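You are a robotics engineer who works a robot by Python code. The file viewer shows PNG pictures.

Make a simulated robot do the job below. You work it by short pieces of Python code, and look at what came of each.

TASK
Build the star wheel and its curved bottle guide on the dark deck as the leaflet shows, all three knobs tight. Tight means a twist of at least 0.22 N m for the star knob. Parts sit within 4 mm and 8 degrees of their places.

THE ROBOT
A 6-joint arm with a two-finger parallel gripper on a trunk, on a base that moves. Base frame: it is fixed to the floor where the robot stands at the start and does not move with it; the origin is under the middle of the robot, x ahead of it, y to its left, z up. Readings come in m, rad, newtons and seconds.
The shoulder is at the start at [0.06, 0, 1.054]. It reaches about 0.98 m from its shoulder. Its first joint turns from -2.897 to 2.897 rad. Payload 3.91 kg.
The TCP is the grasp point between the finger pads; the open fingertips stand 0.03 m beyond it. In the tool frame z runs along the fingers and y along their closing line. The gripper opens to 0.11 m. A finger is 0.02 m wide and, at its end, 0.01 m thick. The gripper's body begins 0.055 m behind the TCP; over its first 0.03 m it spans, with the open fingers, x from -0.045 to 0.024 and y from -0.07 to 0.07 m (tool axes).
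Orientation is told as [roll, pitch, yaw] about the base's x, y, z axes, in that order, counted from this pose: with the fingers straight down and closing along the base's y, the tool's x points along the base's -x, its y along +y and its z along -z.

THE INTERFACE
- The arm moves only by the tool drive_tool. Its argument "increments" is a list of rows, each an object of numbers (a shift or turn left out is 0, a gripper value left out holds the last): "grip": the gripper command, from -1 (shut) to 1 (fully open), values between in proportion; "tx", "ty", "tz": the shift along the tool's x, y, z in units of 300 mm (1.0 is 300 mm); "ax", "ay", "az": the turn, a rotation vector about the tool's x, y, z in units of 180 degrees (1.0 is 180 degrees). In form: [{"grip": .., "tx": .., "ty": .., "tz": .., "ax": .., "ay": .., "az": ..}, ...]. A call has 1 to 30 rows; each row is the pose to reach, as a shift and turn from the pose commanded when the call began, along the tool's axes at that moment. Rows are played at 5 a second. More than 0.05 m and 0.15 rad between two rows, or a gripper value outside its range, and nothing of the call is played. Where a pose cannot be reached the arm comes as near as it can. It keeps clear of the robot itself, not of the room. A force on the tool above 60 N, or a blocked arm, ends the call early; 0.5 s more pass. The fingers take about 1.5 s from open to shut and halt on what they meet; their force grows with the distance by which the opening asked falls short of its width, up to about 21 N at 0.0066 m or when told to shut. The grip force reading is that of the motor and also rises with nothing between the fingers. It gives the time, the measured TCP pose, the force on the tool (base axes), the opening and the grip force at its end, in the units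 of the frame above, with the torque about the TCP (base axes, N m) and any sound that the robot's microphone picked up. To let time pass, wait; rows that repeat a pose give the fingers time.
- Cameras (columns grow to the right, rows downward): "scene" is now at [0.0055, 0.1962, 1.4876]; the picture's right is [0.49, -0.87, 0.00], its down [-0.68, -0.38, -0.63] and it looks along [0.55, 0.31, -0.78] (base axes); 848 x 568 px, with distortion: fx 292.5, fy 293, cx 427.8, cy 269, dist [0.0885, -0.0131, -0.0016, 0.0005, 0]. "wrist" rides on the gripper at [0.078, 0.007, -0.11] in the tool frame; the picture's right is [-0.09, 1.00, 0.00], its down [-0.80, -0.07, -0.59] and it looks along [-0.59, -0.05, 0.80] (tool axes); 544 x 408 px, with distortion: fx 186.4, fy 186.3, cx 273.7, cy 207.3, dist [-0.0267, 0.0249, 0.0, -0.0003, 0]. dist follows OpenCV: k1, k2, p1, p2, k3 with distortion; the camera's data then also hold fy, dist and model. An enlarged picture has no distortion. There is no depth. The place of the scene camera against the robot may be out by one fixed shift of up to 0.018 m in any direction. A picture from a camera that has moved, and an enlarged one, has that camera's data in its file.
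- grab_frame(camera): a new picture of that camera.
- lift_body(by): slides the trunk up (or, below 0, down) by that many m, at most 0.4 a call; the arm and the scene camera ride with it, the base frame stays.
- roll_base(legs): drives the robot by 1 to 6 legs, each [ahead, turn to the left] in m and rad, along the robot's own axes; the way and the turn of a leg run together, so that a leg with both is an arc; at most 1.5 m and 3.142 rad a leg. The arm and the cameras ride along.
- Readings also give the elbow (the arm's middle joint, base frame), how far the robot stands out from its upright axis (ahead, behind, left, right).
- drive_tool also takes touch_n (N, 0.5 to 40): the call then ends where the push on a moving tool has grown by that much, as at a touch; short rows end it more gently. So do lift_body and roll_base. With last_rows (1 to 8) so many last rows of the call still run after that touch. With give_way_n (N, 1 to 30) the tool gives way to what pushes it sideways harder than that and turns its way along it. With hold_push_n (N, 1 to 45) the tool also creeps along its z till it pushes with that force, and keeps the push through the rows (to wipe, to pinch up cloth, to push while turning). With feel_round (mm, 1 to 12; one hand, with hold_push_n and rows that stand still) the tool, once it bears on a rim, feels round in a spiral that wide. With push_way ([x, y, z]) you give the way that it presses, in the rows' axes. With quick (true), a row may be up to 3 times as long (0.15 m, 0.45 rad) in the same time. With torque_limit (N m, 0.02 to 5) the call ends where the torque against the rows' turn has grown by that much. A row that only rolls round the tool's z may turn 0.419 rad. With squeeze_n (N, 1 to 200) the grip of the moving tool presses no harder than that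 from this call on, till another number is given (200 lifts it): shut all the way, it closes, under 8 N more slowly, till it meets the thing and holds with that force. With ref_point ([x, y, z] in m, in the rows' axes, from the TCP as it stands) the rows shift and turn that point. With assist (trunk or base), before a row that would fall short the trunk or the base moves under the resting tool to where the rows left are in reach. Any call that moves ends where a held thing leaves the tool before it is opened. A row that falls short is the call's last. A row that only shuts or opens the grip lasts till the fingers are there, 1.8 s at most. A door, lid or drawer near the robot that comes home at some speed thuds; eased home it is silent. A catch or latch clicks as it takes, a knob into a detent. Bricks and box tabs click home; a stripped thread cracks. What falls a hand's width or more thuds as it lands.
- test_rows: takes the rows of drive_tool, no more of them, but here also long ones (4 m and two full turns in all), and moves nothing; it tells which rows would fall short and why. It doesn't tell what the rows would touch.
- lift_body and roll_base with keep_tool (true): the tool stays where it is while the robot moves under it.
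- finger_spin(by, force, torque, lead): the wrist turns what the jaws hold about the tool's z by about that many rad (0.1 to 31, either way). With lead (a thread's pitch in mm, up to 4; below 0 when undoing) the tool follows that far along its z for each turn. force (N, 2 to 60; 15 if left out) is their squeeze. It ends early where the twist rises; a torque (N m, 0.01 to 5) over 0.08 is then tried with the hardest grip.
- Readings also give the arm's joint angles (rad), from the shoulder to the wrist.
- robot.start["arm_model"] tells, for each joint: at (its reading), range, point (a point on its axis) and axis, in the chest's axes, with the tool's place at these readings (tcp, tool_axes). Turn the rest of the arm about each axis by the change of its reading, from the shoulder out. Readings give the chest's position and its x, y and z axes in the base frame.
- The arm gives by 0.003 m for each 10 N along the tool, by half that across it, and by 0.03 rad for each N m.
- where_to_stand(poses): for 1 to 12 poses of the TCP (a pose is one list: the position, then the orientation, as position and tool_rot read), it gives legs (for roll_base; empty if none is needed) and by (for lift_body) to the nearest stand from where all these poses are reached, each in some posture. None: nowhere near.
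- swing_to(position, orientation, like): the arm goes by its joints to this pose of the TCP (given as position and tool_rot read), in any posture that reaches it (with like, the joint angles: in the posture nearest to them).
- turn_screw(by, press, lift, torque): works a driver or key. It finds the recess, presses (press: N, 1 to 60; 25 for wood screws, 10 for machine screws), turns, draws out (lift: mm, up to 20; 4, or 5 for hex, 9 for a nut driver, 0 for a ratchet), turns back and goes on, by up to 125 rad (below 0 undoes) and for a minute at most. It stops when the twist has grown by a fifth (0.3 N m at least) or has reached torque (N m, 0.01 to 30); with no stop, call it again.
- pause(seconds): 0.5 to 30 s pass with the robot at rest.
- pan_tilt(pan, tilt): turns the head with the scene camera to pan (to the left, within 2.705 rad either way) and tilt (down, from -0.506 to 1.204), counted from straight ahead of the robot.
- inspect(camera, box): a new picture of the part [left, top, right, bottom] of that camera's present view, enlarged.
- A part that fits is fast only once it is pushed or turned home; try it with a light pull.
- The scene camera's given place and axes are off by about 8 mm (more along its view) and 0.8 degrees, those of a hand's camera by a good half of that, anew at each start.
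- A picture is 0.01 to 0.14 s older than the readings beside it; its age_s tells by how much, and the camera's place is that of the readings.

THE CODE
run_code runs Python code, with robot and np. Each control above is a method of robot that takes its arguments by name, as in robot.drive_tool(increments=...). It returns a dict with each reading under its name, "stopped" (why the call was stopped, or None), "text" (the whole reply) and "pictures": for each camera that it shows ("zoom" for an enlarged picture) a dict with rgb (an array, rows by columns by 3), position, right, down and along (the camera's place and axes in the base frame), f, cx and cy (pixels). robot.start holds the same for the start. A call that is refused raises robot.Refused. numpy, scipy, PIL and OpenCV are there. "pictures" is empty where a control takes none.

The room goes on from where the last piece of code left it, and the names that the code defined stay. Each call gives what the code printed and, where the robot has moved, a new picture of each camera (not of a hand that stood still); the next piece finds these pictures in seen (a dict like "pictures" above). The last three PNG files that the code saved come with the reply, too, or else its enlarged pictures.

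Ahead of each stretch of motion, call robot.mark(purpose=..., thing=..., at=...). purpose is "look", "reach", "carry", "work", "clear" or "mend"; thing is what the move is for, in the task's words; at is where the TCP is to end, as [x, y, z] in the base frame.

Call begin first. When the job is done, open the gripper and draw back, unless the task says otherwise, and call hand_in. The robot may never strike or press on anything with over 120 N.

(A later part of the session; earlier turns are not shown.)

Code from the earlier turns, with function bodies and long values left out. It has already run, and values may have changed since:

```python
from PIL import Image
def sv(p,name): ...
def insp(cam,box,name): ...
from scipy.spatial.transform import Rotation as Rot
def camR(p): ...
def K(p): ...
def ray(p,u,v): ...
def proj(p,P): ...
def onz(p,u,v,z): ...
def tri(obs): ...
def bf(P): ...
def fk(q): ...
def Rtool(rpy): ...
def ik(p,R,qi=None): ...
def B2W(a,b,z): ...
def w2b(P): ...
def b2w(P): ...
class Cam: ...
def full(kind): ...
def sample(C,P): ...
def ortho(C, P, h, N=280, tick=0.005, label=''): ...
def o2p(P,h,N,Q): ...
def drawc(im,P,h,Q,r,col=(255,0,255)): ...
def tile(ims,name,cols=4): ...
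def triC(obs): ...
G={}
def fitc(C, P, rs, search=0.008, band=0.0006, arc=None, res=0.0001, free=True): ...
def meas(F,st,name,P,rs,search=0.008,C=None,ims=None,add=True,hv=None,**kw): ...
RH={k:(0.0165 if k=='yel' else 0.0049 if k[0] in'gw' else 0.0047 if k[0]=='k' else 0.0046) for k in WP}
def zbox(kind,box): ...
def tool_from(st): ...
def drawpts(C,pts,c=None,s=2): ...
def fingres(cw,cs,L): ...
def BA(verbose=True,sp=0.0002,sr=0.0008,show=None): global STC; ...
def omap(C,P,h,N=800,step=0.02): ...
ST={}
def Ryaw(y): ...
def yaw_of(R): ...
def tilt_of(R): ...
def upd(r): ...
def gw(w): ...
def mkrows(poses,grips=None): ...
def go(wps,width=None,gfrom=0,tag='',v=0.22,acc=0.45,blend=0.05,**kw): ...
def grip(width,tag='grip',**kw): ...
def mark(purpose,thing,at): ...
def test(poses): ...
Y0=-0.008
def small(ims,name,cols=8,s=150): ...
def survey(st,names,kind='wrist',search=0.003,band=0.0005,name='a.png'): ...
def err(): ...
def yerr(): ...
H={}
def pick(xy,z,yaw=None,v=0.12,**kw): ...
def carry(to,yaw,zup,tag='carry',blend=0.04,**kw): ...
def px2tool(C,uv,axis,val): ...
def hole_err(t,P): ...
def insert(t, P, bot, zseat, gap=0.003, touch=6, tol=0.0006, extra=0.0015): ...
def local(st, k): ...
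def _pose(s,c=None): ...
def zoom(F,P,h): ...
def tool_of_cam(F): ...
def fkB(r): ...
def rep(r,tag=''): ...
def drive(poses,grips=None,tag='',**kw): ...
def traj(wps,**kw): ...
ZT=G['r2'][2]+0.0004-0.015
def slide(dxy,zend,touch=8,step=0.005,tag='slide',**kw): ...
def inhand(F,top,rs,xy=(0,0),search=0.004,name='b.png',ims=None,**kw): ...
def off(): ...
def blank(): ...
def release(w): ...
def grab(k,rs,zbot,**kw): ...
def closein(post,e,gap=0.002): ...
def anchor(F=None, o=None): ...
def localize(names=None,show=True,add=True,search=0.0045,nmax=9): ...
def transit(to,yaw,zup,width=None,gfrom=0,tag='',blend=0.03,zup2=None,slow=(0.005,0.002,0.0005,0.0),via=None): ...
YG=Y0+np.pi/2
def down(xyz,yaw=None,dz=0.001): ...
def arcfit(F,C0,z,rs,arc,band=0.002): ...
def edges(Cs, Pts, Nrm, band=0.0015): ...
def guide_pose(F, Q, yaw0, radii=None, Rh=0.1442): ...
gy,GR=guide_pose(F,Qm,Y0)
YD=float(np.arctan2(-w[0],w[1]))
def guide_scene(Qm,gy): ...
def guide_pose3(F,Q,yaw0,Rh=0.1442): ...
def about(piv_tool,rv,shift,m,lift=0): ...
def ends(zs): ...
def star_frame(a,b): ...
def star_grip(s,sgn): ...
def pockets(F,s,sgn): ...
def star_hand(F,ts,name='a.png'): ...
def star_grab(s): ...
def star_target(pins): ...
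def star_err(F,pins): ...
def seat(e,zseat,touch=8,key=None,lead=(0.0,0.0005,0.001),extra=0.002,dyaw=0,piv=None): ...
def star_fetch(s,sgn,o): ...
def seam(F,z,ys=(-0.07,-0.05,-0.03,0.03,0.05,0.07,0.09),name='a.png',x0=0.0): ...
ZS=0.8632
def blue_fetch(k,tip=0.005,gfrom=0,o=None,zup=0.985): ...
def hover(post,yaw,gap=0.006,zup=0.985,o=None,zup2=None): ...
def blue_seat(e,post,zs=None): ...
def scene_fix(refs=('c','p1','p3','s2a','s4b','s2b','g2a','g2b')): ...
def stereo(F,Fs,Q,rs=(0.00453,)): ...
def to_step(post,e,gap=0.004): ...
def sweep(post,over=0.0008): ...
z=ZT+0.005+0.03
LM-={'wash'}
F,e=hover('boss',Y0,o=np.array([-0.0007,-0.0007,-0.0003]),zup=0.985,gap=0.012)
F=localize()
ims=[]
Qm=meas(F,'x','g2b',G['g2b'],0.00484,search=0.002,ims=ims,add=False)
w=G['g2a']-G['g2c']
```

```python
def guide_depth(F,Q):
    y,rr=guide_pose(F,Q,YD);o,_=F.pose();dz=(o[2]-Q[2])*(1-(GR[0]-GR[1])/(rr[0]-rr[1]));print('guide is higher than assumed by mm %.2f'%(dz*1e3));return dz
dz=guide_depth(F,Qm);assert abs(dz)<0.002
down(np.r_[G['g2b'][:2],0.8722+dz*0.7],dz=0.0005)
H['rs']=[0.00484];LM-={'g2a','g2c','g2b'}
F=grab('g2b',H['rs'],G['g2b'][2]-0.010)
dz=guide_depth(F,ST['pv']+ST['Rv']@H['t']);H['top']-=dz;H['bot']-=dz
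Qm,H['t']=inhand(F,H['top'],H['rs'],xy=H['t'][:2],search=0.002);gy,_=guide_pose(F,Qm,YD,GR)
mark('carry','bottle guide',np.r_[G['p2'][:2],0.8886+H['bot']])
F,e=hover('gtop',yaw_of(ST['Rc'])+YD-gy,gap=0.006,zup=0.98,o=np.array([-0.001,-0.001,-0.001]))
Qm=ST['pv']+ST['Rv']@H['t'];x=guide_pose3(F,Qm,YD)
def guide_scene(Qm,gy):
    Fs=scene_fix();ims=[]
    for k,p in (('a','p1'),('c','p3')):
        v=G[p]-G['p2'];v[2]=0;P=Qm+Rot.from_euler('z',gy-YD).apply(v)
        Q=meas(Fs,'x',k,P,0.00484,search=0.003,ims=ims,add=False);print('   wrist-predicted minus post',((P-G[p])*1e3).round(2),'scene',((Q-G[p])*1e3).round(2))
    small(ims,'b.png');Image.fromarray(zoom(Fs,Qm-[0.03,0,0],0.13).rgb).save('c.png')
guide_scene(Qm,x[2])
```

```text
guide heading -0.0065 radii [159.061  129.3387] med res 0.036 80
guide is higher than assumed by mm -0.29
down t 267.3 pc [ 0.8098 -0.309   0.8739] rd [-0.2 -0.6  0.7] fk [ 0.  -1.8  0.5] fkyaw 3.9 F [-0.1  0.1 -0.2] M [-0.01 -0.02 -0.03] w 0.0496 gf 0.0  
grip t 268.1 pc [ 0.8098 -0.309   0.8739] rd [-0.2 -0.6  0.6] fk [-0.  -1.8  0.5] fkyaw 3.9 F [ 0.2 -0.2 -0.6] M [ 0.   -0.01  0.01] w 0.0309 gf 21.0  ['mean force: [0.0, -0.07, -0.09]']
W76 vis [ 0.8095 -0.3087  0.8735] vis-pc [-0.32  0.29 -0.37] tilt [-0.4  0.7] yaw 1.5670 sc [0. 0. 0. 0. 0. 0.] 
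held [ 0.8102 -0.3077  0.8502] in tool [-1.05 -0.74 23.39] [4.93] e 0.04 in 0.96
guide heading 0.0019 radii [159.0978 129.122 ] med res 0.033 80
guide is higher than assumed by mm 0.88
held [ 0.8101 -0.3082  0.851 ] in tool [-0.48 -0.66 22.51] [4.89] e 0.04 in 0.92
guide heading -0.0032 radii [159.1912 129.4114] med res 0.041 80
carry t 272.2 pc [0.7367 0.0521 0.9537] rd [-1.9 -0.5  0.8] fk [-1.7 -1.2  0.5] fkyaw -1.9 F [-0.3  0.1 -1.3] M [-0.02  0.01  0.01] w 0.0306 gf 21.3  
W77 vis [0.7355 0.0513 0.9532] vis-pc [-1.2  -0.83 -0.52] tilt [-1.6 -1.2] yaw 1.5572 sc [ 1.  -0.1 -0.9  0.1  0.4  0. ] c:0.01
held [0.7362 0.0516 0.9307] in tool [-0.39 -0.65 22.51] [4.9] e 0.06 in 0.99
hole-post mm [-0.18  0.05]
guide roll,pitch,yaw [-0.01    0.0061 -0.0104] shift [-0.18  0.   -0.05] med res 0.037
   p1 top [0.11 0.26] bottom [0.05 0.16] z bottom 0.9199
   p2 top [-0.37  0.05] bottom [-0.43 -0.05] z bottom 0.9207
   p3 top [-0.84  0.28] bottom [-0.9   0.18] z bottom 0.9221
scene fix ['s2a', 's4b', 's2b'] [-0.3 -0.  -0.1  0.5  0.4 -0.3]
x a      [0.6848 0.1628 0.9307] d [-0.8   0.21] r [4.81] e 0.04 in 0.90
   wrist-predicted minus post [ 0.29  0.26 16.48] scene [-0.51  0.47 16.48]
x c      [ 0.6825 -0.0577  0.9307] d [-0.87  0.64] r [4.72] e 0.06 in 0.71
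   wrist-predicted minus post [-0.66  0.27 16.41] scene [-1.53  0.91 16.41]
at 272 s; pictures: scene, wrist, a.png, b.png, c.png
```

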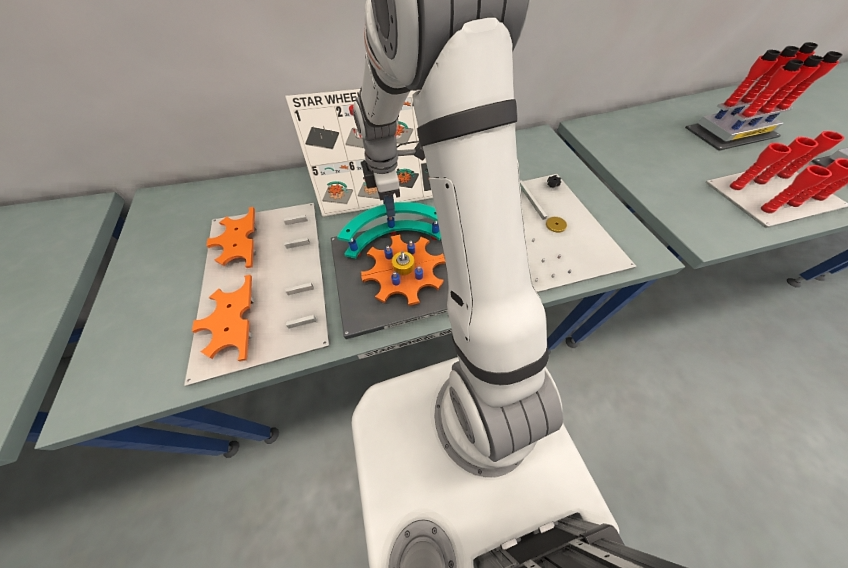

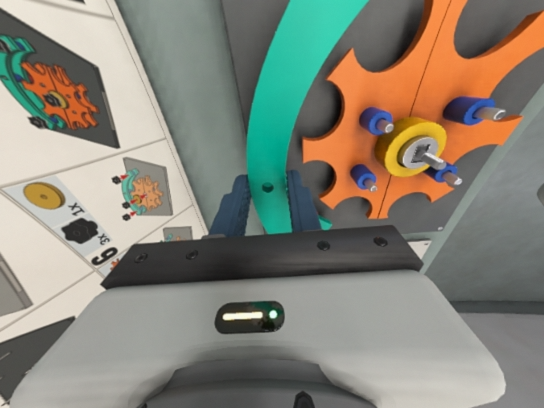

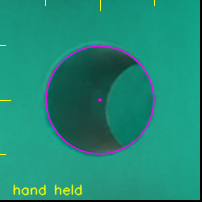

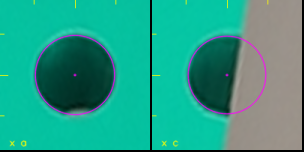

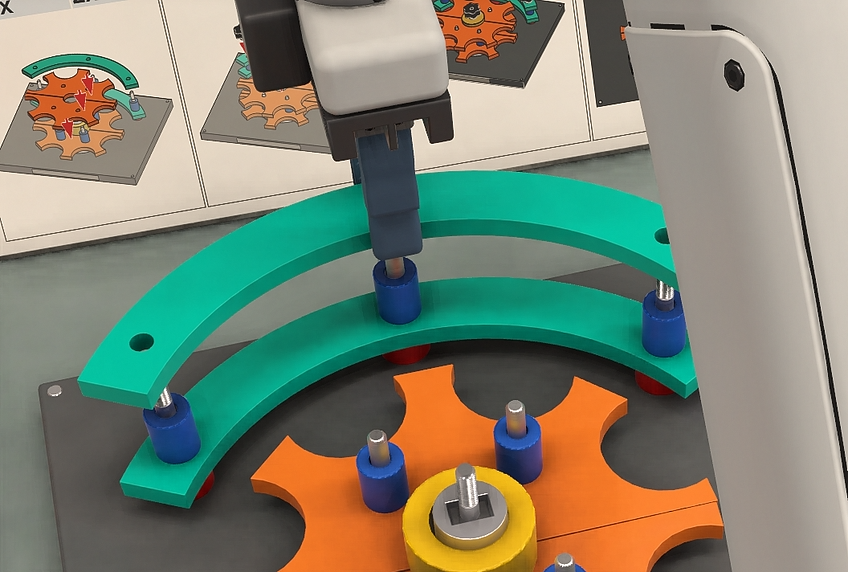

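```python
p=ST['pc'].copy();R=Rot.from_euler('z',0.004).as_matrix()@ST['Rc'];xy=p[:2]+[0.0003,-0.0003];ze=0.8990+H['bot']-off()[2]
r=drive([(np.r_[xy,z],R) for z in np.r_[p[2]-0.001,np.linspace(p[2]-0.003,ze,5)]],tag='to step',touch_n=4)
F=localize(names=['c','p2','h1','h2','h3','h4'],add=False);Qm=ST['pv']+ST['Rv']@H['t'];x=guide_pose3(F,Qm,YD)
Image.fromarray(ortho(zoom(F,Qm,0.008),Qm,0.008,N=480,tick=0.001)).save('c.png')
ends({'p1':Qm[2],'p3':Qm[2]})
```

```text
to step t 274.2 pc [0.737  0.0518 0.9338] rd [-0.1 -0.6 -0.4] fk [-0.1 -0.8  0.4] fkyaw 3.0 F [-0.8 -0.1 -1.6] M [ 0.06 -0.   -0.02] w 0.0306 gf 21.5 stopped in row 6: the force on the tool changed by as much as was asked; the commanded pose now lies on the row's line, as far along as the tool got 
W78 vis [0.7359 0.0512 0.9319] vis-pc [-1.13 -0.66 -1.88] tilt [-0.7 -2.1] yaw 1.5632 sc [ 1.5 -0.1  0.3  0.6  0.5  0.5] c:0.10 h1:0.11 h4:2.00
guide roll,pitch,yaw [-0.0216 -0.0013 -0.0061] shift [-0.17  0.    0.01] med res 0.032
   p1 top [ 0.03 -0.09] bottom [ 0.04 -0.31] z bottom 0.8969
   p2 top [ 0.03 -0.06] bottom [ 0.04 -0.28] z bottom 0.8994
   p3 top [ 0.03 -0.04] bottom [ 0.04 -0.25] z bottom 0.9017
x p1     [0.6858 0.1622 0.9142] d [ 0.45 -0.15] r [3.12] e 0.04 in 0.87
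x p1hole [0.6847 0.1623 0.9094] d [-1.11  0.11] r [4.84] e 0.07 in 0.77
   hole - stud [-1.11  0.11]
x p3     [ 0.6827 -0.0571  0.9143] d [-1.33  1.45] r [3.01] e 0.08 in 0.49
x p3hole [ 0.6832 -0.0588  0.9094] d [ 0.49 -1.62] r [4.84] e 0.14 in 0.30
   hole - stud [ 0.49 -1.62]
at 274 s; pictures: scene, wrist, c.png, a.png, b.png
```

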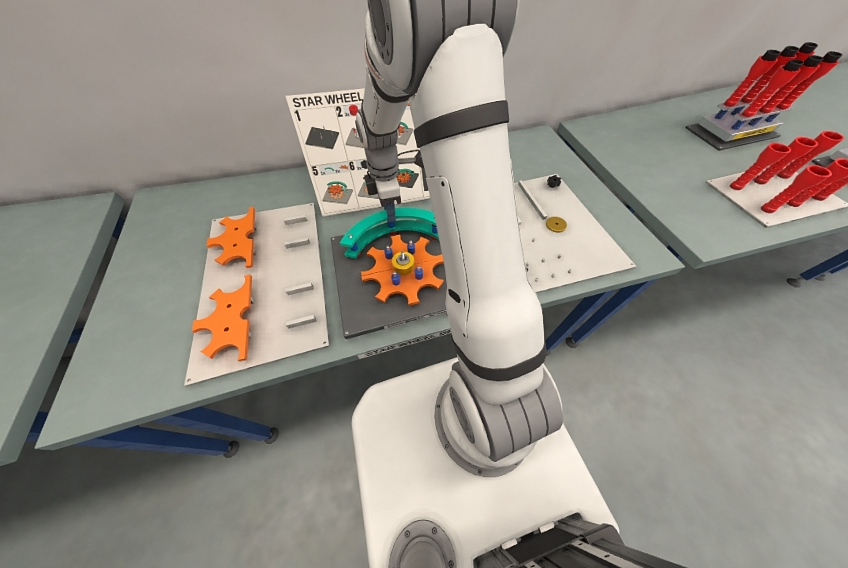

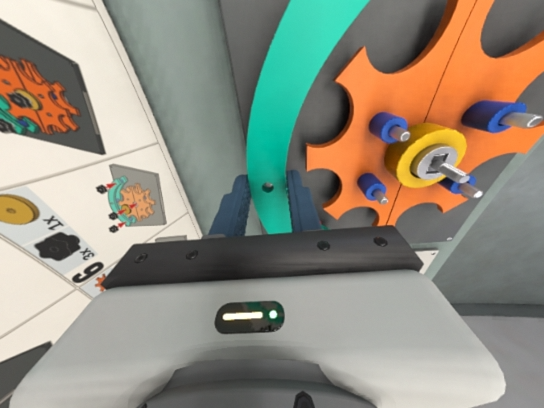

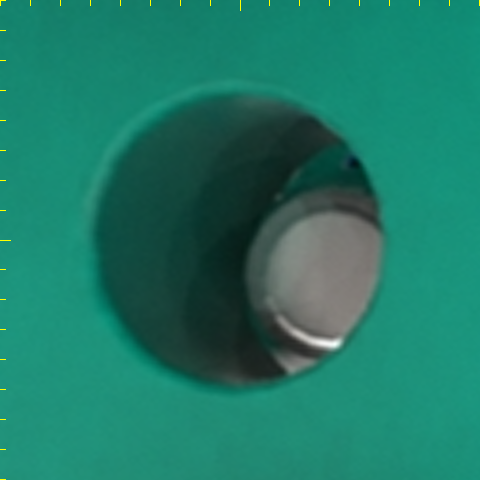

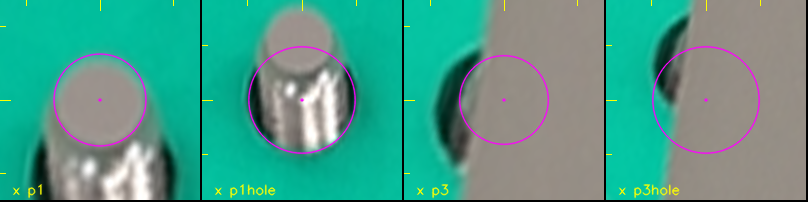

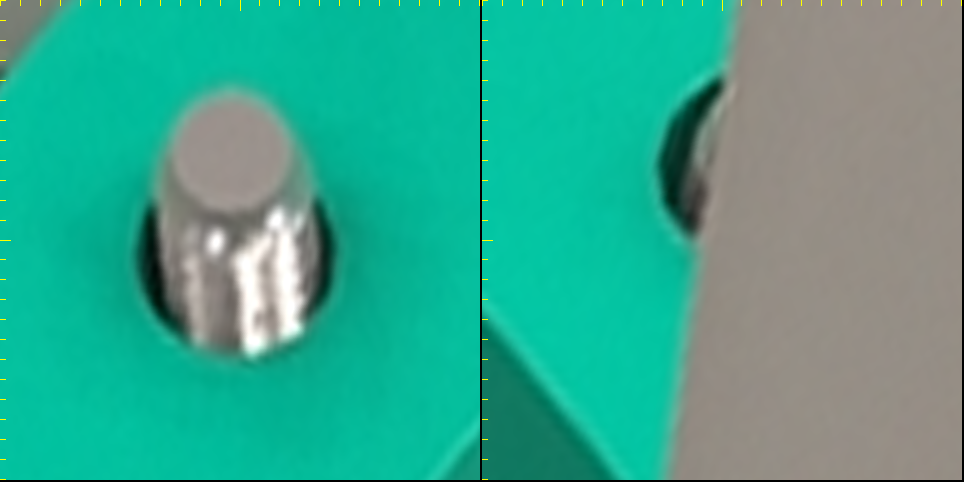

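```python
ST['pc'][2]=ST['pv'][2]+0.0008
F,h=seat(np.array([0.0004,0.0]),0.8886,touch=5,lead=(0.0005,0.002),extra=0.001)
Qm=ST['pv']+ST['Rv']@H['t'];x=guide_pose3(F,Qm,YD)
Fs=full('scene');Image.fromarray(zoom(Fs,np.r_[0.70,0.052,ST['pv'][2]-0.025],0.13).rgb).save('a.png')
```

```text
seat t 275.8 pc [0.7366 0.0518 0.9251] rd [-0.3 -1.1 -0.4] fk [ 0.5 -2.1  0.4] fkyaw 2.4 F [-0.2  0.1 -1. ] M [ 0.01  0.   -0.04] w 0.0306 gf 20.6 stopped in row 4: the force on the tool changed by as much as was asked; the commanded pose now lies on the row's line, as far along as the tool got 
W79 vis [0.7365 0.0504 0.9238] vis-pc [-0.11 -1.45 -1.33] tilt [-2.8 -2.5] yaw 1.5660 sc [ 0.4 -0.5 -0.5  0.1  0.2 -0.1] c:0.00
above seat mm 2.7
guide roll,pitch,yaw [-0.0466 -0.0039 -0.0024] shift [-0.14  0.    0.04] med res 0.038
   p1 top [ 0.29 -1.21] bottom [ 0.33 -1.68] z bottom 0.8860
   p2 top [ 0.68 -0.9 ] bottom [ 0.72 -1.36] z bottom 0.8913
   p3 top [ 1.08 -0.98] bottom [ 1.12 -1.44] z bottom 0.8962
at 276 s; pictures: scene, wrist, a.png
```

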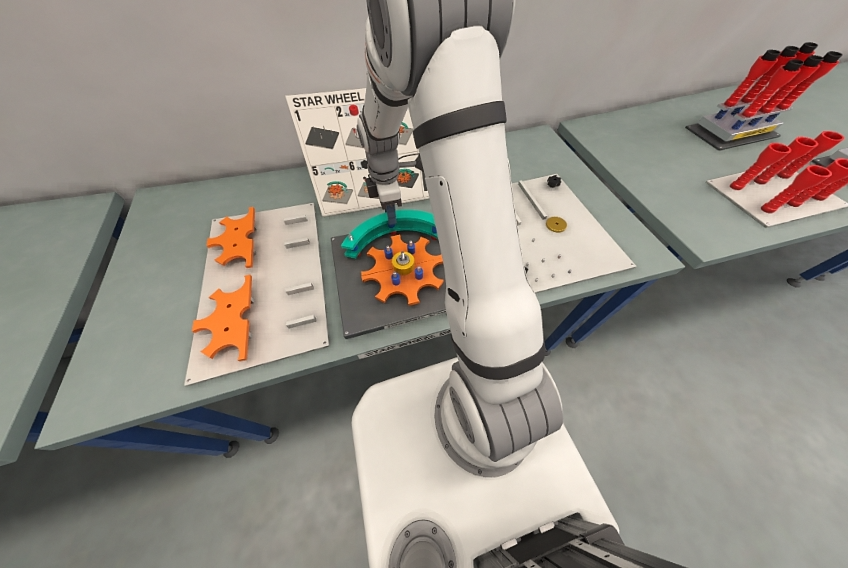

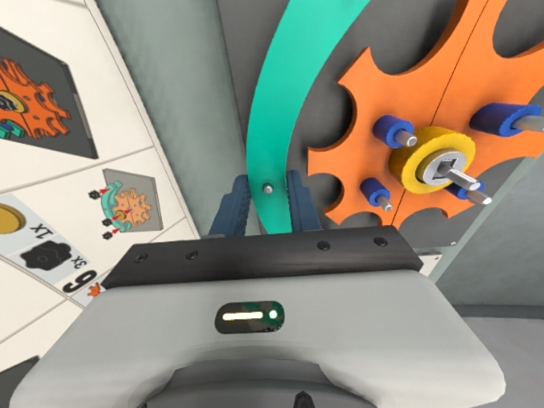

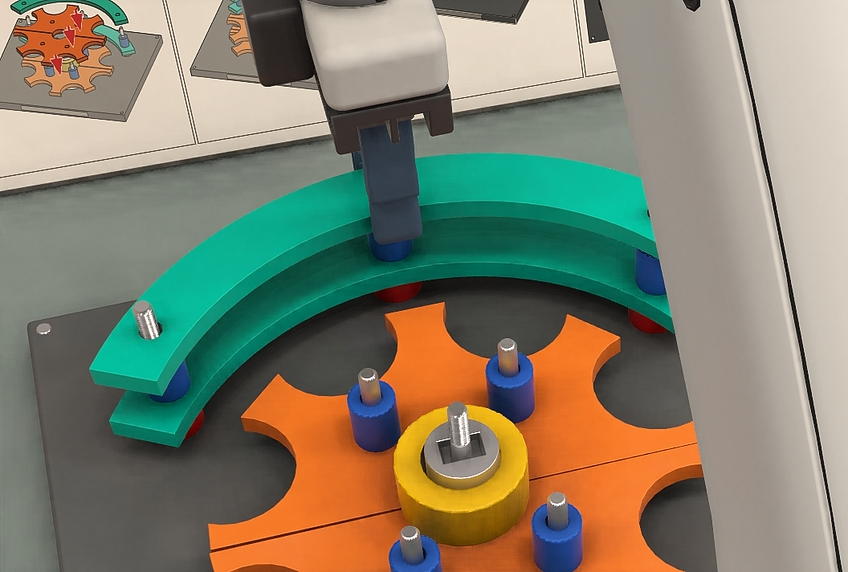

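```python
ims=[]
P2=meas(F,'x','p2',G['p2'],0.0024,search=0.002,ims=ims,add=False,band=0.0004)
for k in ('h1','h2','h3','h4','c'): meas(F,'x',k,G[k],0.003 if k=='c' else 0.0024,search=0.002,ims=ims,add=False,band=0.0004)
tile(ims,'d.png',6)
Image.fromarray(ortho(zoom(F,Qm,0.008),Qm,0.008,N=480,tick=0.001)).save('c.png')
ends({'p1':0.8986,'p3':0.9055});tile(ims,'a.png',6);print(Qm)
```

```text
x p2     [0.7365 0.0517 0.9043] d [0.11 0.11] r [2.4] e 0.04 in 0.77
x h1     [0.6328 0.0809 0.9044] d [0.22 0.37] r [2.63] e 0.04 in 0.77
x h2     [0.632  0.0226 0.9044] d [-0.22  0.07] r [2.62] e 0.03 in 0.70
x h3     [0.5534 0.0244 0.9044] d [1.14 1.37] r [2.32] e 0.08 in 0.44
x h4     [0.5529 0.0818 0.9044] d [0.27 0.72] r [2.32] e 0.02 in 1.00
x c      [0.592  0.0524 0.9223] d [ 0.   -0.01] r [2.99] e 0.02 in 1.00
x p1     [0.6857 0.1622 0.9142] d [ 0.37 -0.14] r [3.09] e 0.07 in 0.66
x p1hole [0.6855 0.1619 0.8986] d [-0.19 -0.32] r [4.84] e 0.06 in 0.69
   hole - stud [-0.19 -0.32]
x p3     [ 0.6846 -0.0566  0.9143] d [0.59 1.99] r [2.96] e 0.08 in 0.39
x p3hole [ 0.6844 -0.0576  0.9055] d [-0.2  -0.96] r [4.84] e 0.13 in 0.44
   hole - stud [-0.2  -0.96]
[0.7372 0.0507 0.9013]
at 276 s; pictures: c.png, b.png, a.png
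```

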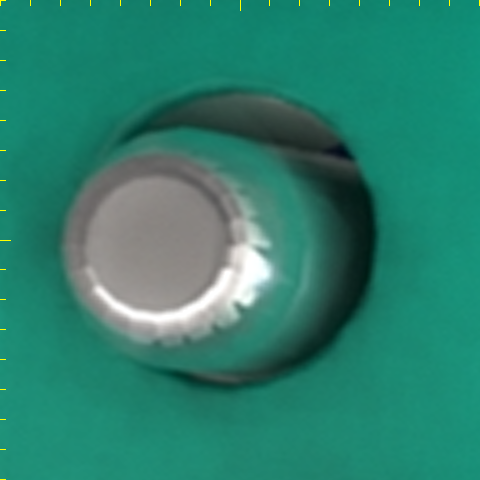

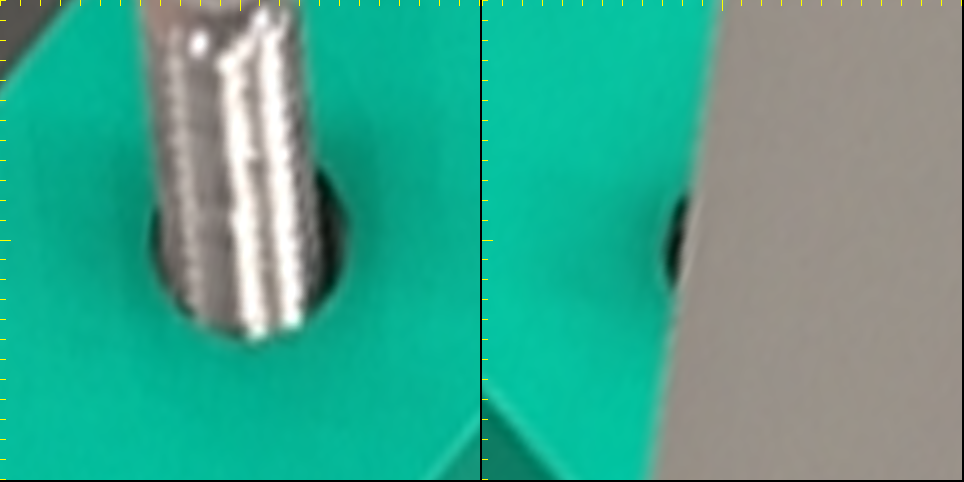

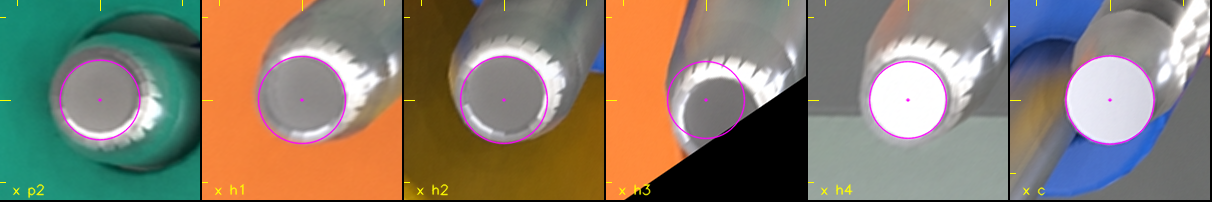

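```python
mark('work','bottle guide',np.r_[G['p2'][:2],0.8886+H['bot']])
piv=H['t']+[0,0,0.005];p0,R0_=ST['pc'].copy(),ST['Rc'].copy();c=p0+R0_@piv;rows=[]
for s,roll,dz in [(0.5,0.003,0.0005),(1,0.006,0.0003),(1,0.010,0),(1,0.018,-0.001),(1,0.027,-0.002),(1,0.036,-0.003),(1,0.042,-0.0037)]:
    R=Rot.from_rotvec([roll,0,0]).as_matrix()@Rot.from_euler('z',-0.006*s).as_matrix()@R0_
    rows.append((c+[-0.0008*s,0.0004*s,dz]-R@piv,R))
drive(rows,tag='roll down')
F=localize(names=['c','p2','h1','h2','h3','h4'],add=False);Qm=ST['pv']+ST['Rv']@H['t'];x=guide_pose3(F,Qm,YD)
Fs=full('scene');Image.fromarray(zoom(Fs,np.r_[0.70,0.052,ST['pv'][2]-0.025],0.13).rgb).save('a.png')
```

```text
roll down t 277.4 pc [0.7358 0.0511 0.9214] rd [-1.  -3.  -0.4] fk [ 0.4 -2.6  1.5] fkyaw -0.5 F [ 1.8 -0.6  0.6] M [-0.07 -0.05  0.12] w 0.0306 gf 21.0  
W80 vis [0.7355 0.0492 0.9212] vis-pc [-0.33 -1.84 -0.13] tilt [33.2 -2.9] yaw 1.5565 sc [-0.1 -0.5  0.   0.1 -0.  -0.1] c:0.00
guide roll,pitch,yaw [-0.0165 -0.008  -0.0116] shift [-0.15  0.    0.11] med res 0.038
   p1 top [ 0.29 -0.97] bottom [ 0.37 -1.13] z bottom 0.8866
   p2 top [-0.33 -1.23] bottom [-0.25 -1.4 ] z bottom 0.8889
   p3 top [-0.95 -0.93] bottom [-0.87 -1.09] z bottom 0.8902
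at 277 s; pictures: scene, wrist, a.png
```

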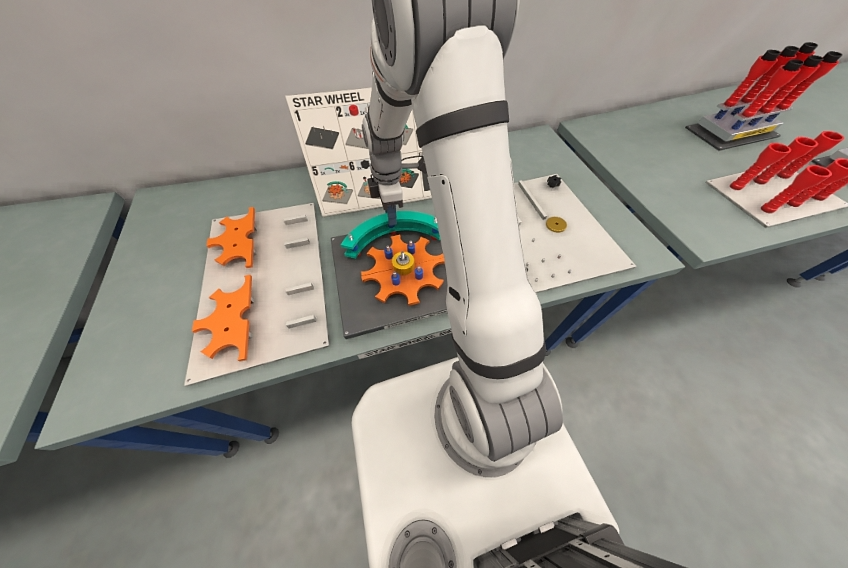

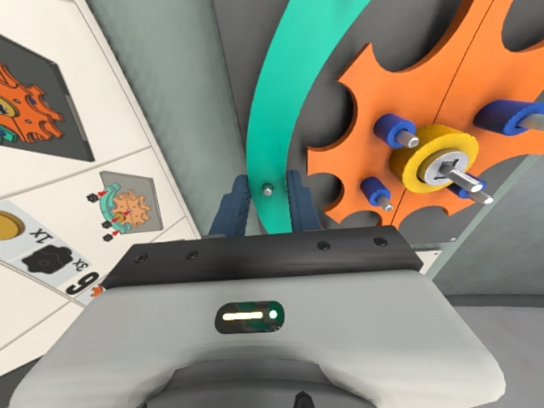

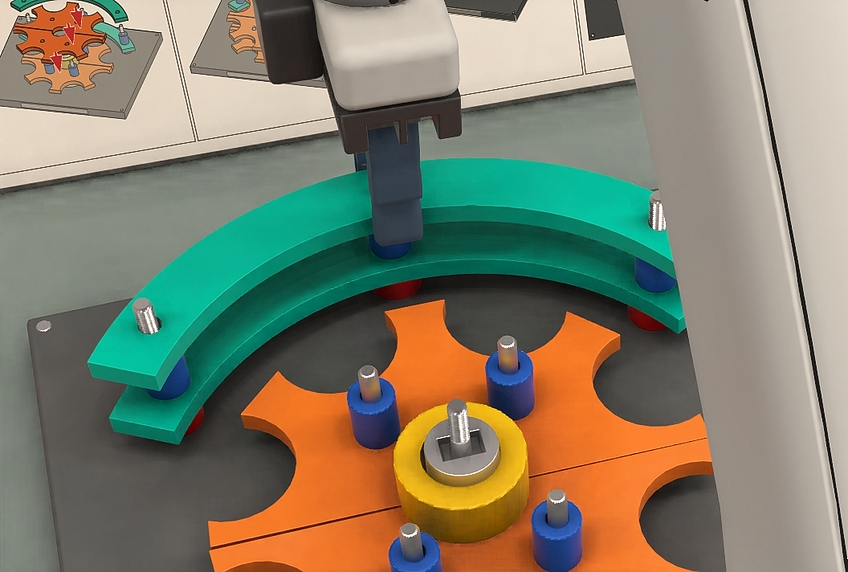

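```python
M,psi=star_grip('s4',1);test([(np.r_[M[:2],z],Ryaw(psi)) for z in (0.975,0.93,0.868)])
mark('clear','bottle guide',ST['pc']+[0,0,0.07]);release(0.052)
def star_fetch(s,sgn,o,zup=0.985,gfrom=2):
    M,psi=star_grip(s,sgn)
    mark('reach','star half',np.r_[M[:2],0.869])
    transit(np.r_[M[:2],0.896]-o,psi,zup,tag='reach',zup2=0.965,width=0.11,gfrom=gfrom)
    F=localize();M2,psi2=pockets(F,s,sgn);print(M2-M,psi2-psi)
    assert np.linalg.norm(M2-M)<0.003 and abs(psi2-psi)<0.03 and F.n>=2
    down(np.r_[M2[:2],0.8685],yaw=psi2,dz=0)
    return star_grab(s)
F=star_fetch('s4',1,np.array([-0.0015,0,-0.0005]),gfrom=3)
pins=('h2','h1');xy,yaw=star_target(pins);print(xy,yaw)
```

```text
every row is in reach
open t 278.1 pc [0.7358 0.0511 0.9214] rd [-1.7 -1.3 -0.5] fk [-0.8 -1.6  1.4] fkyaw 0.5 F [0.4 0.3 0.4] M [-0.01 -0.02  0.  ] w 0.0518 gf 0.0  ['mean force: [0.17, -0.29, 0.19]']
reach t 282.5 pc [0.7892 0.4771 0.8965] rd [-0.9 -0.3 -2.5] fk [-1.8 -1.3 -2.4] fkyaw 1.5 F [ 0.  -0.3 -0.1] M [ 0.   -0.01  0.  ] w 0.1095 gf 0.0  
W81 vis [0.7875 0.4771 0.8934] vis-pc [-1.67 -0.06 -3.15] tilt [-2.2 -0.4] yaw 1.9543 sc [ 0.1  0.5  0.5 -0.3  0.3  0.5] s4b:0.07 s4a:0.05 s2a:0.05 s2b:0.02
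x pocket [0.8533 0.5037 0.8539] d [0.06 0.02] r [27.46] e 0.06 in 0.97
x pocket [0.7222 0.4504 0.8539] d [ 0.09 -0.19] r [27.41] e 0.05 in 0.94
centre dist 0.14147921916646064 [np.float64(0.10004511684528089), np.float64(0.09984230958115099)]
[ 0.0001 -0.0001  0.    ] 0.0014759950583236314
down t 283.6 pc [0.7894 0.4771 0.8716] rd [-1.  -1.4 -1. ] fk [-0.4 -1.9 -1.8] fkyaw -2.0 F [-0.2 -0.1  0. ] M [-0.01  0.02 -0.03] w 0.1095 gf 0.0  
grip t 284.8 pc [0.7894 0.4771 0.8716] rd [-1.1 -1.  -0.9] fk [-1.   0.2 -0.2] fkyaw -0.7 F [ 0.3 -0.3  0.2] M [-0.02 -0.04 -0.02] w 0.0912 gf 21.1  ['mean force: [0.19, 0.08, 0.14]']
W82 vis [0.7881 0.4777 0.8687] vis-pc [-1.31  0.58 -2.98] tilt [-1.4  0.5] yaw 1.9543 sc [-0.1  0.6  0.2 -0.1 -0.1  0. ] s2a:0.01 s2b:0.01
held [0.8437 0.4527 0.8539] in tool [ 43.9  -42.2   14.76] [4.87] e 0.02 in 0.97
held [0.7856 0.4532 0.8539] in tool [21.7  11.51 14.83] [4.91] e 0.03 in 1.00
hole spacing 58.12
[0.657  0.0781] 0.38586341628007825
at 285 s; pictures: scene, wrist, b.png, a.png
```

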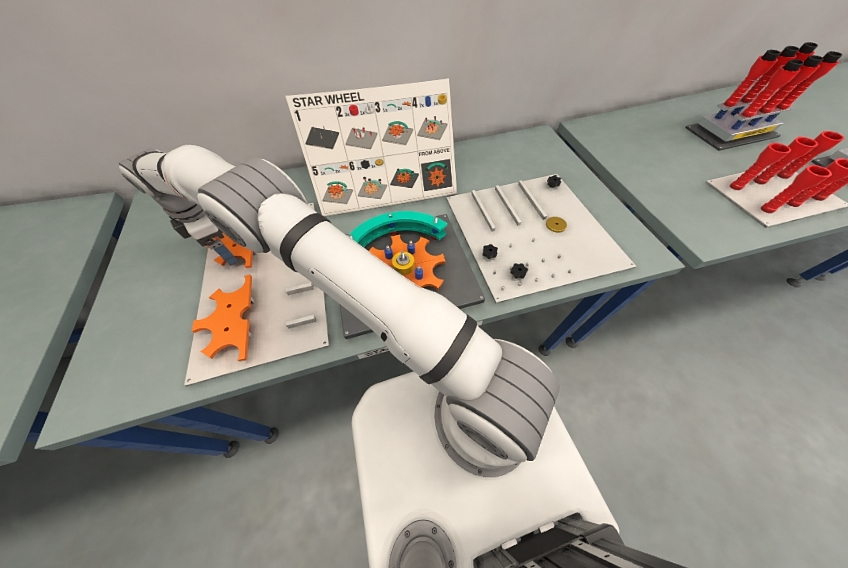

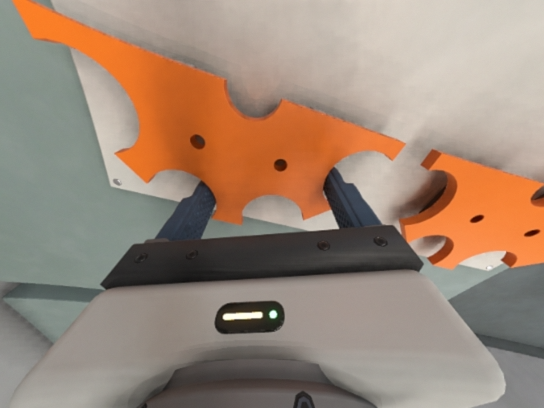

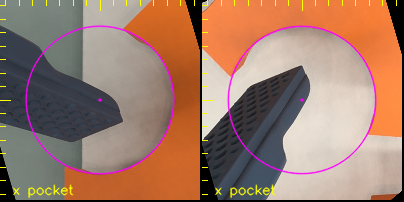

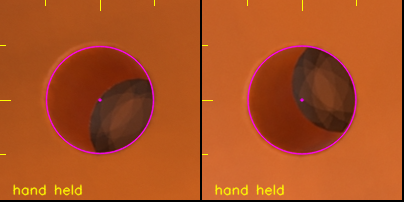

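```python
Fs=full('scene');Image.fromarray(zoom(Fs,np.r_[0.68,0.0,0.885],0.09).rgb).save('c.png')
ZU=0.8886
mark('carry','star half',np.r_[xy,ZU+H['bot']])
transit(np.r_[xy,0.9044+0.007+H['bot']]-np.array([-0.001,-0.001,-0.001]),yaw,0.982,tag='carry')
F=localize();e,dy,Qs=star_err(F,pins)
ims=[];B=meas(F,'x','boss',G['boss'],0.0146,search=0.002,ims=ims,add=False,band=0.0006)
tile(ims,'b.png')
```

```text
carry t 289.7 pc [0.658  0.0791 0.9372] rd [-0.3 -0.3 -1.4] fk [ 0.2 -1.7  0. ] fkyaw 2.5 F [ 0.2 -0.2 -1.1] M [ 0.02 -0.01  0.  ] w 0.0912 gf 20.6  
W83 vis [0.6578 0.0787 0.9357] vis-pc [-0.27 -0.46 -1.45] tilt [-3.9  3. ] yaw 0.3885 sc [ 0.3 -1.4 -0.6  0.3  0.6 -0.6] c:0.04 p3:0.02
held [0.6331 0.0229 0.9212] in tool [ 43.92 -42.24  14.76] [4.89] e 0.02 in 1.00
held [0.6333 0.081  0.9209] in tool [21.71 11.43 14.83] [4.86] e 0.02 in 1.00
hole spacing 58.08
hole-pin mm [array([0.83, 0.31]), array([0.7 , 0.39])] yaw err 0.0022
x boss   [0.5923 0.0523 0.8964] d [-0.08  0.35] r [14.64] e 0.06 in 0.82
at 290 s; pictures: scene, wrist, c.png, a.png, b.png
```

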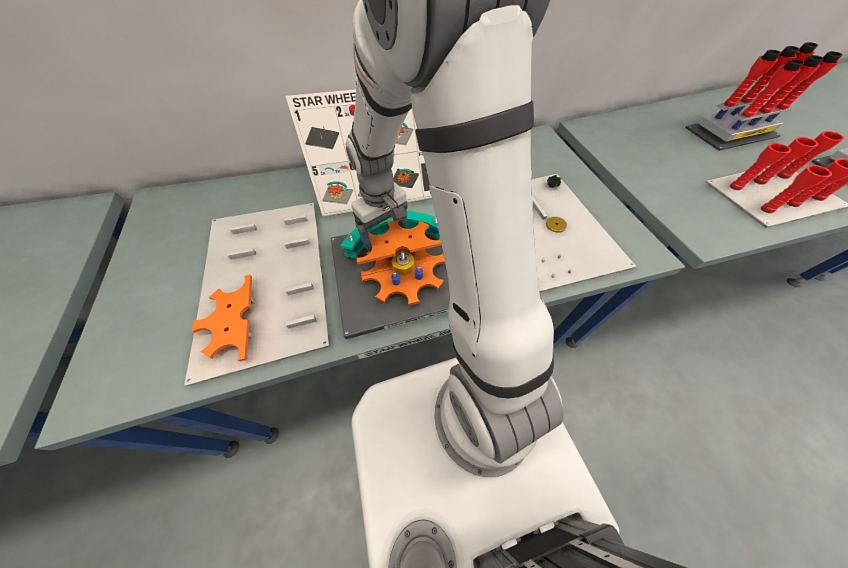

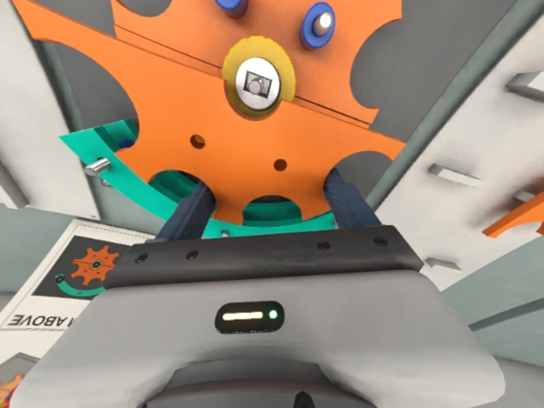

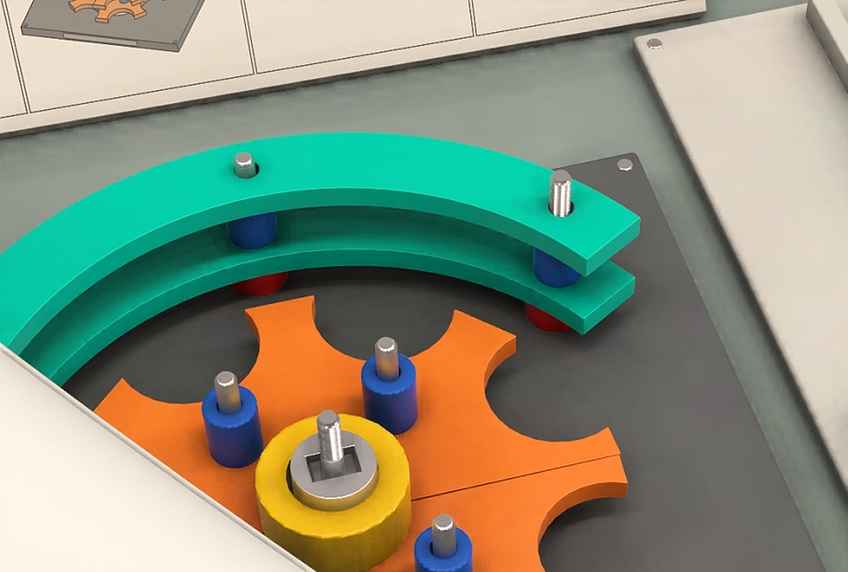

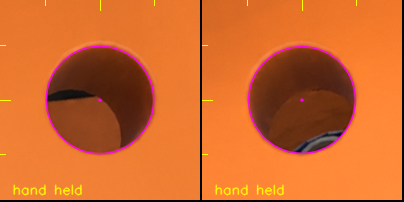

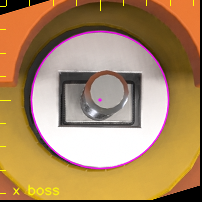

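```python
for k in ['h1','h2','h3','h4','boss']: G[k]=G[k]+[-0.0001,0.0003,0]
F,h=seat(np.array([0.0004,0.0]),ZU,touch=6,lead=(0.001,0.003),extra=0.001,dyaw=0.002,piv=np.mean(H['ts'],0))
Image.fromarray(zoom(F,np.r_[0.62,0.052,ST['pv'][2]-H['top']],0.05).rgb).save('b.png')
Fs=full('scene');Image.fromarray(zoom(Fs,np.r_[0.62,0.052,0.89],0.11).rgb).save('a.png')
```

```text
seat t 291.5 pc [0.6577 0.0791 0.9138] rd [ 0.2 -0.2  1.1] fk [ 0.1 -0.8  1.5] fkyaw 4.7 F [ 0.6  0.4 -1.4] M [0.04 0.   0.  ] w 0.0912 gf 20.7  
W84 vis [0.657  0.0792 0.9134] vis-pc [-0.72  0.16 -0.43] tilt [-3.4  2.4] yaw 0.3888 sc [ 0.6  0.1  0.3  0.  -0.   0.3] c:0.01 p3:0.01
above seat mm 0.0
at 292 s; pictures: scene, wrist, b.png, a.png
```

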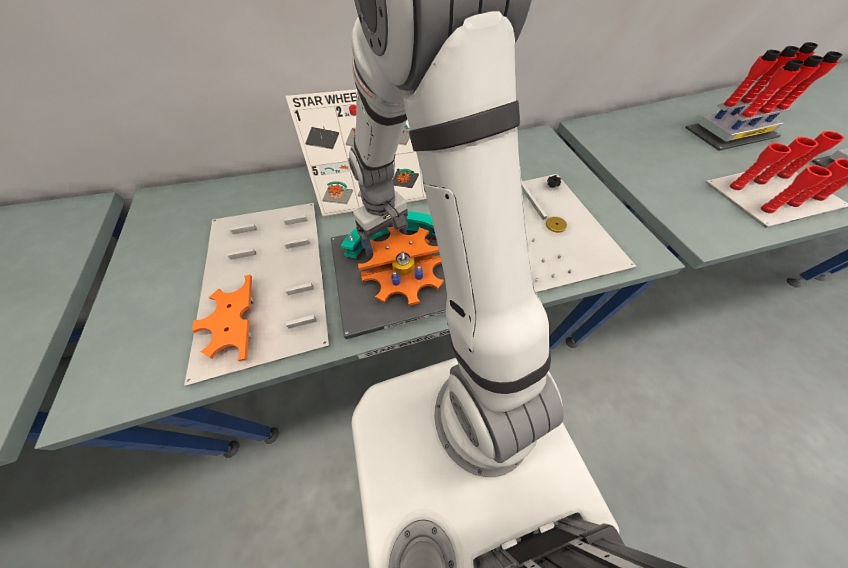

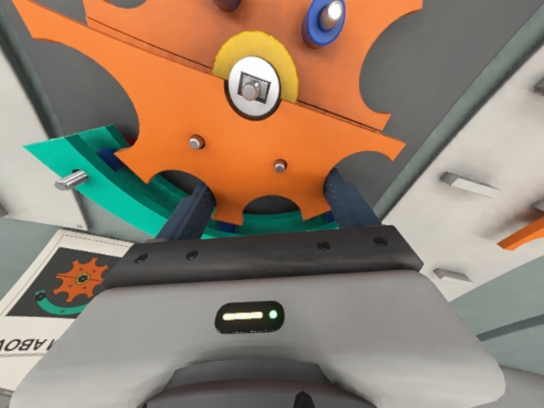

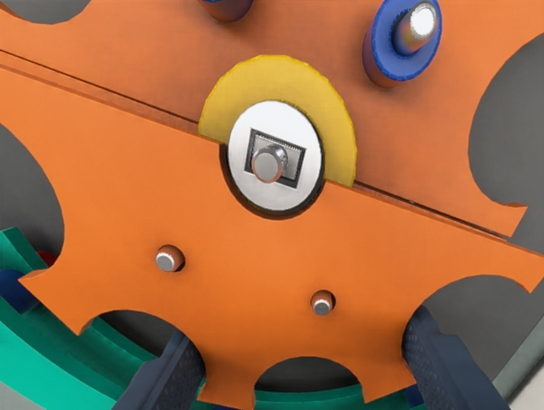

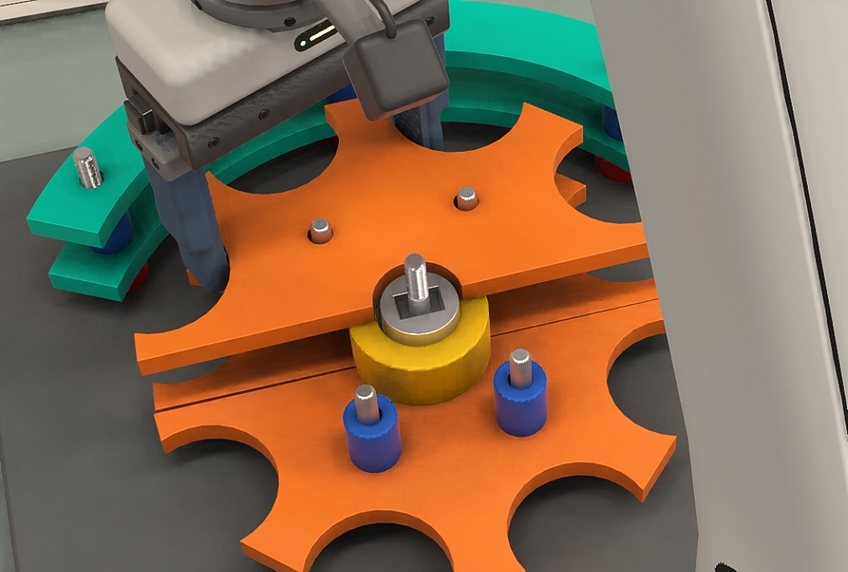

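```python
mark('clear','star half',ST['pc']+[0,0,0.07]);release(0.11)
F=star_fetch('s2',-1,np.array([-0.0012,0,-0.002]))
pins=('h4','h3');xy,yaw=star_target(pins);print(xy,yaw);assert 2.6<yaw<2.9
mark('carry','star half',np.r_[xy,ZU+H['bot']])
transit(np.r_[xy,0.9044+0.007+H['bot']]-np.array([-0.0005,-0.0005,-0.001]),yaw,0.982,tag='carry')
F=localize();e,dy,Qs=star_err(F,pins)
ims=[];B=meas(F,'x','boss',G['boss'],0.0146,search=0.002,ims=ims,add=False,band=0.0006)
HC=np.r_[G['boss'][:2],0]
seam(F,0.8984,name='b.png');seam(F,Qs[0][2],name='c.png')
```

```text
open t 292.3 pc [0.6577 0.0791 0.9138] rd [ 0.2 -0.2  0.7] fk [-0.5 -0.9  0.6] fkyaw 4.7 F [ 0.6 -0.   0.1] M [-0.01 -0.02  0.  ] w 0.1101 gf 0.0  ['mean force: [0.01, -0.16, -0.3]']
reach t 296.6 pc [0.6027 0.4783 0.898 ] rd [-1.4 -1.2 -1.6] fk [-1.7 -1.8 -0.7] fkyaw 0.2 F [ 0.2  0.1 -0.4] M [-0.01 -0.02 -0.05] w 0.1101 gf 0.0  
W85 vis [0.6001 0.4782 0.8953] vis-pc [-2.56 -0.08 -2.74] tilt [-4.4  1. ] yaw 1.1730 sc [ 1.3  0.1  1.7 -0.1  0.3  0.3] s2b:0.04 s2a:0.05
x pocket [0.6665 0.4508 0.8539] d [-0.12 -0.01] r [27.41] e 0.04 in 0.99
x pocket [0.5364 0.5054 0.8539] d [ 0.12 -0.29] r [27.31] e 0.04 in 0.93
centre dist 0.141085010791698 [np.float64(0.09988119247417468), np.float64(0.09968451452240047)]
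[ 0.     -0.0001  0.    ] 0.0011563521065636184
down t 297.7 pc [0.604  0.4782 0.8712] rd [-0.9 -1.9 -0.9] fk [-2.2 -1.5 -1.4] fkyaw -0.9 F [-0.9 -0.6  0.2] M [ 0.   -0.03  0.  ] w 0.1101 gf 0.0  
grip t 298.9 pc [0.604  0.4782 0.8712] rd [-0.8 -2.  -0.9] fk [-1.6 -0.9 -0.6] fkyaw 1.1 F [-0.3 -0.8  0.6] M [-0.02 -0.06 -0.02] w 0.0912 gf 21.3  ['mean force: [0.05, -0.18, 0.45]']
W86 vis [0.6032 0.477  0.8691] vis-pc [-0.8  -1.21 -2.16] tilt [-4.4  0. ] yaw 1.1708 sc [0. 0. 0. 0. 0. 0.] 
held [0.6053 0.4523 0.8539] in tool [ 21.94 -11.49  15.31] [4.9] e 0.02 in 0.99
held [0.5471 0.4528 0.8539] in tool [44.14 42.34 15.31] [4.94] e 0.04 in 0.99
hole spacing 58.23
[0.5278 0.0794] 2.744342705748373
carry t 303.9 pc [0.5283 0.0799 0.9376] rd [-0.5 -3.4  0.5] fk [ 0.  -3.3  0.4] fkyaw -2.6 F [ 1.  -0.7 -0.8] M [ 0.06  0.01 -0.03] w 0.0913 gf 21.0  
W87 vis [0.5277 0.0775 0.937 ] vis-pc [-0.6  -2.33 -0.58] tilt [-5.   1.7] yaw 2.7417 sc [-0.3 -0.4 -0.3  0.1 -0.1 -0. ] c:0.00
held [0.5523 0.0795 0.9217] in tool [ 21.91 -11.5   15.31] [4.88] e 0.02 in 0.97
held [0.5519 0.0213 0.9219] in tool [44.15 42.3  15.31] [4.92] e 0.04 in 0.93
hole spacing 58.21
hole-pin mm [array([-0.14, -1.84]), array([-0.25, -2.05])] yaw err -0.0019
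x boss   [0.5923 0.0522 0.8964] d [-0.03 -0.01] r [14.69] e 0.04 in 0.99
[(-0.07, 0.76), (-0.05, -0.96), (-0.03, -0.96), (0.03, -0.84), (0.05, -0.84), (0.07, 0.4), (0.09, 0.32)]
[(-0.05, 0.72), (-0.03, -0.4), (0.03, -0.32), (0.05, 0.76), (0.07, 0.68), (0.09, -0.4)]
at 304 s; pictures: scene, wrist, a.png, b.png, c.png
```

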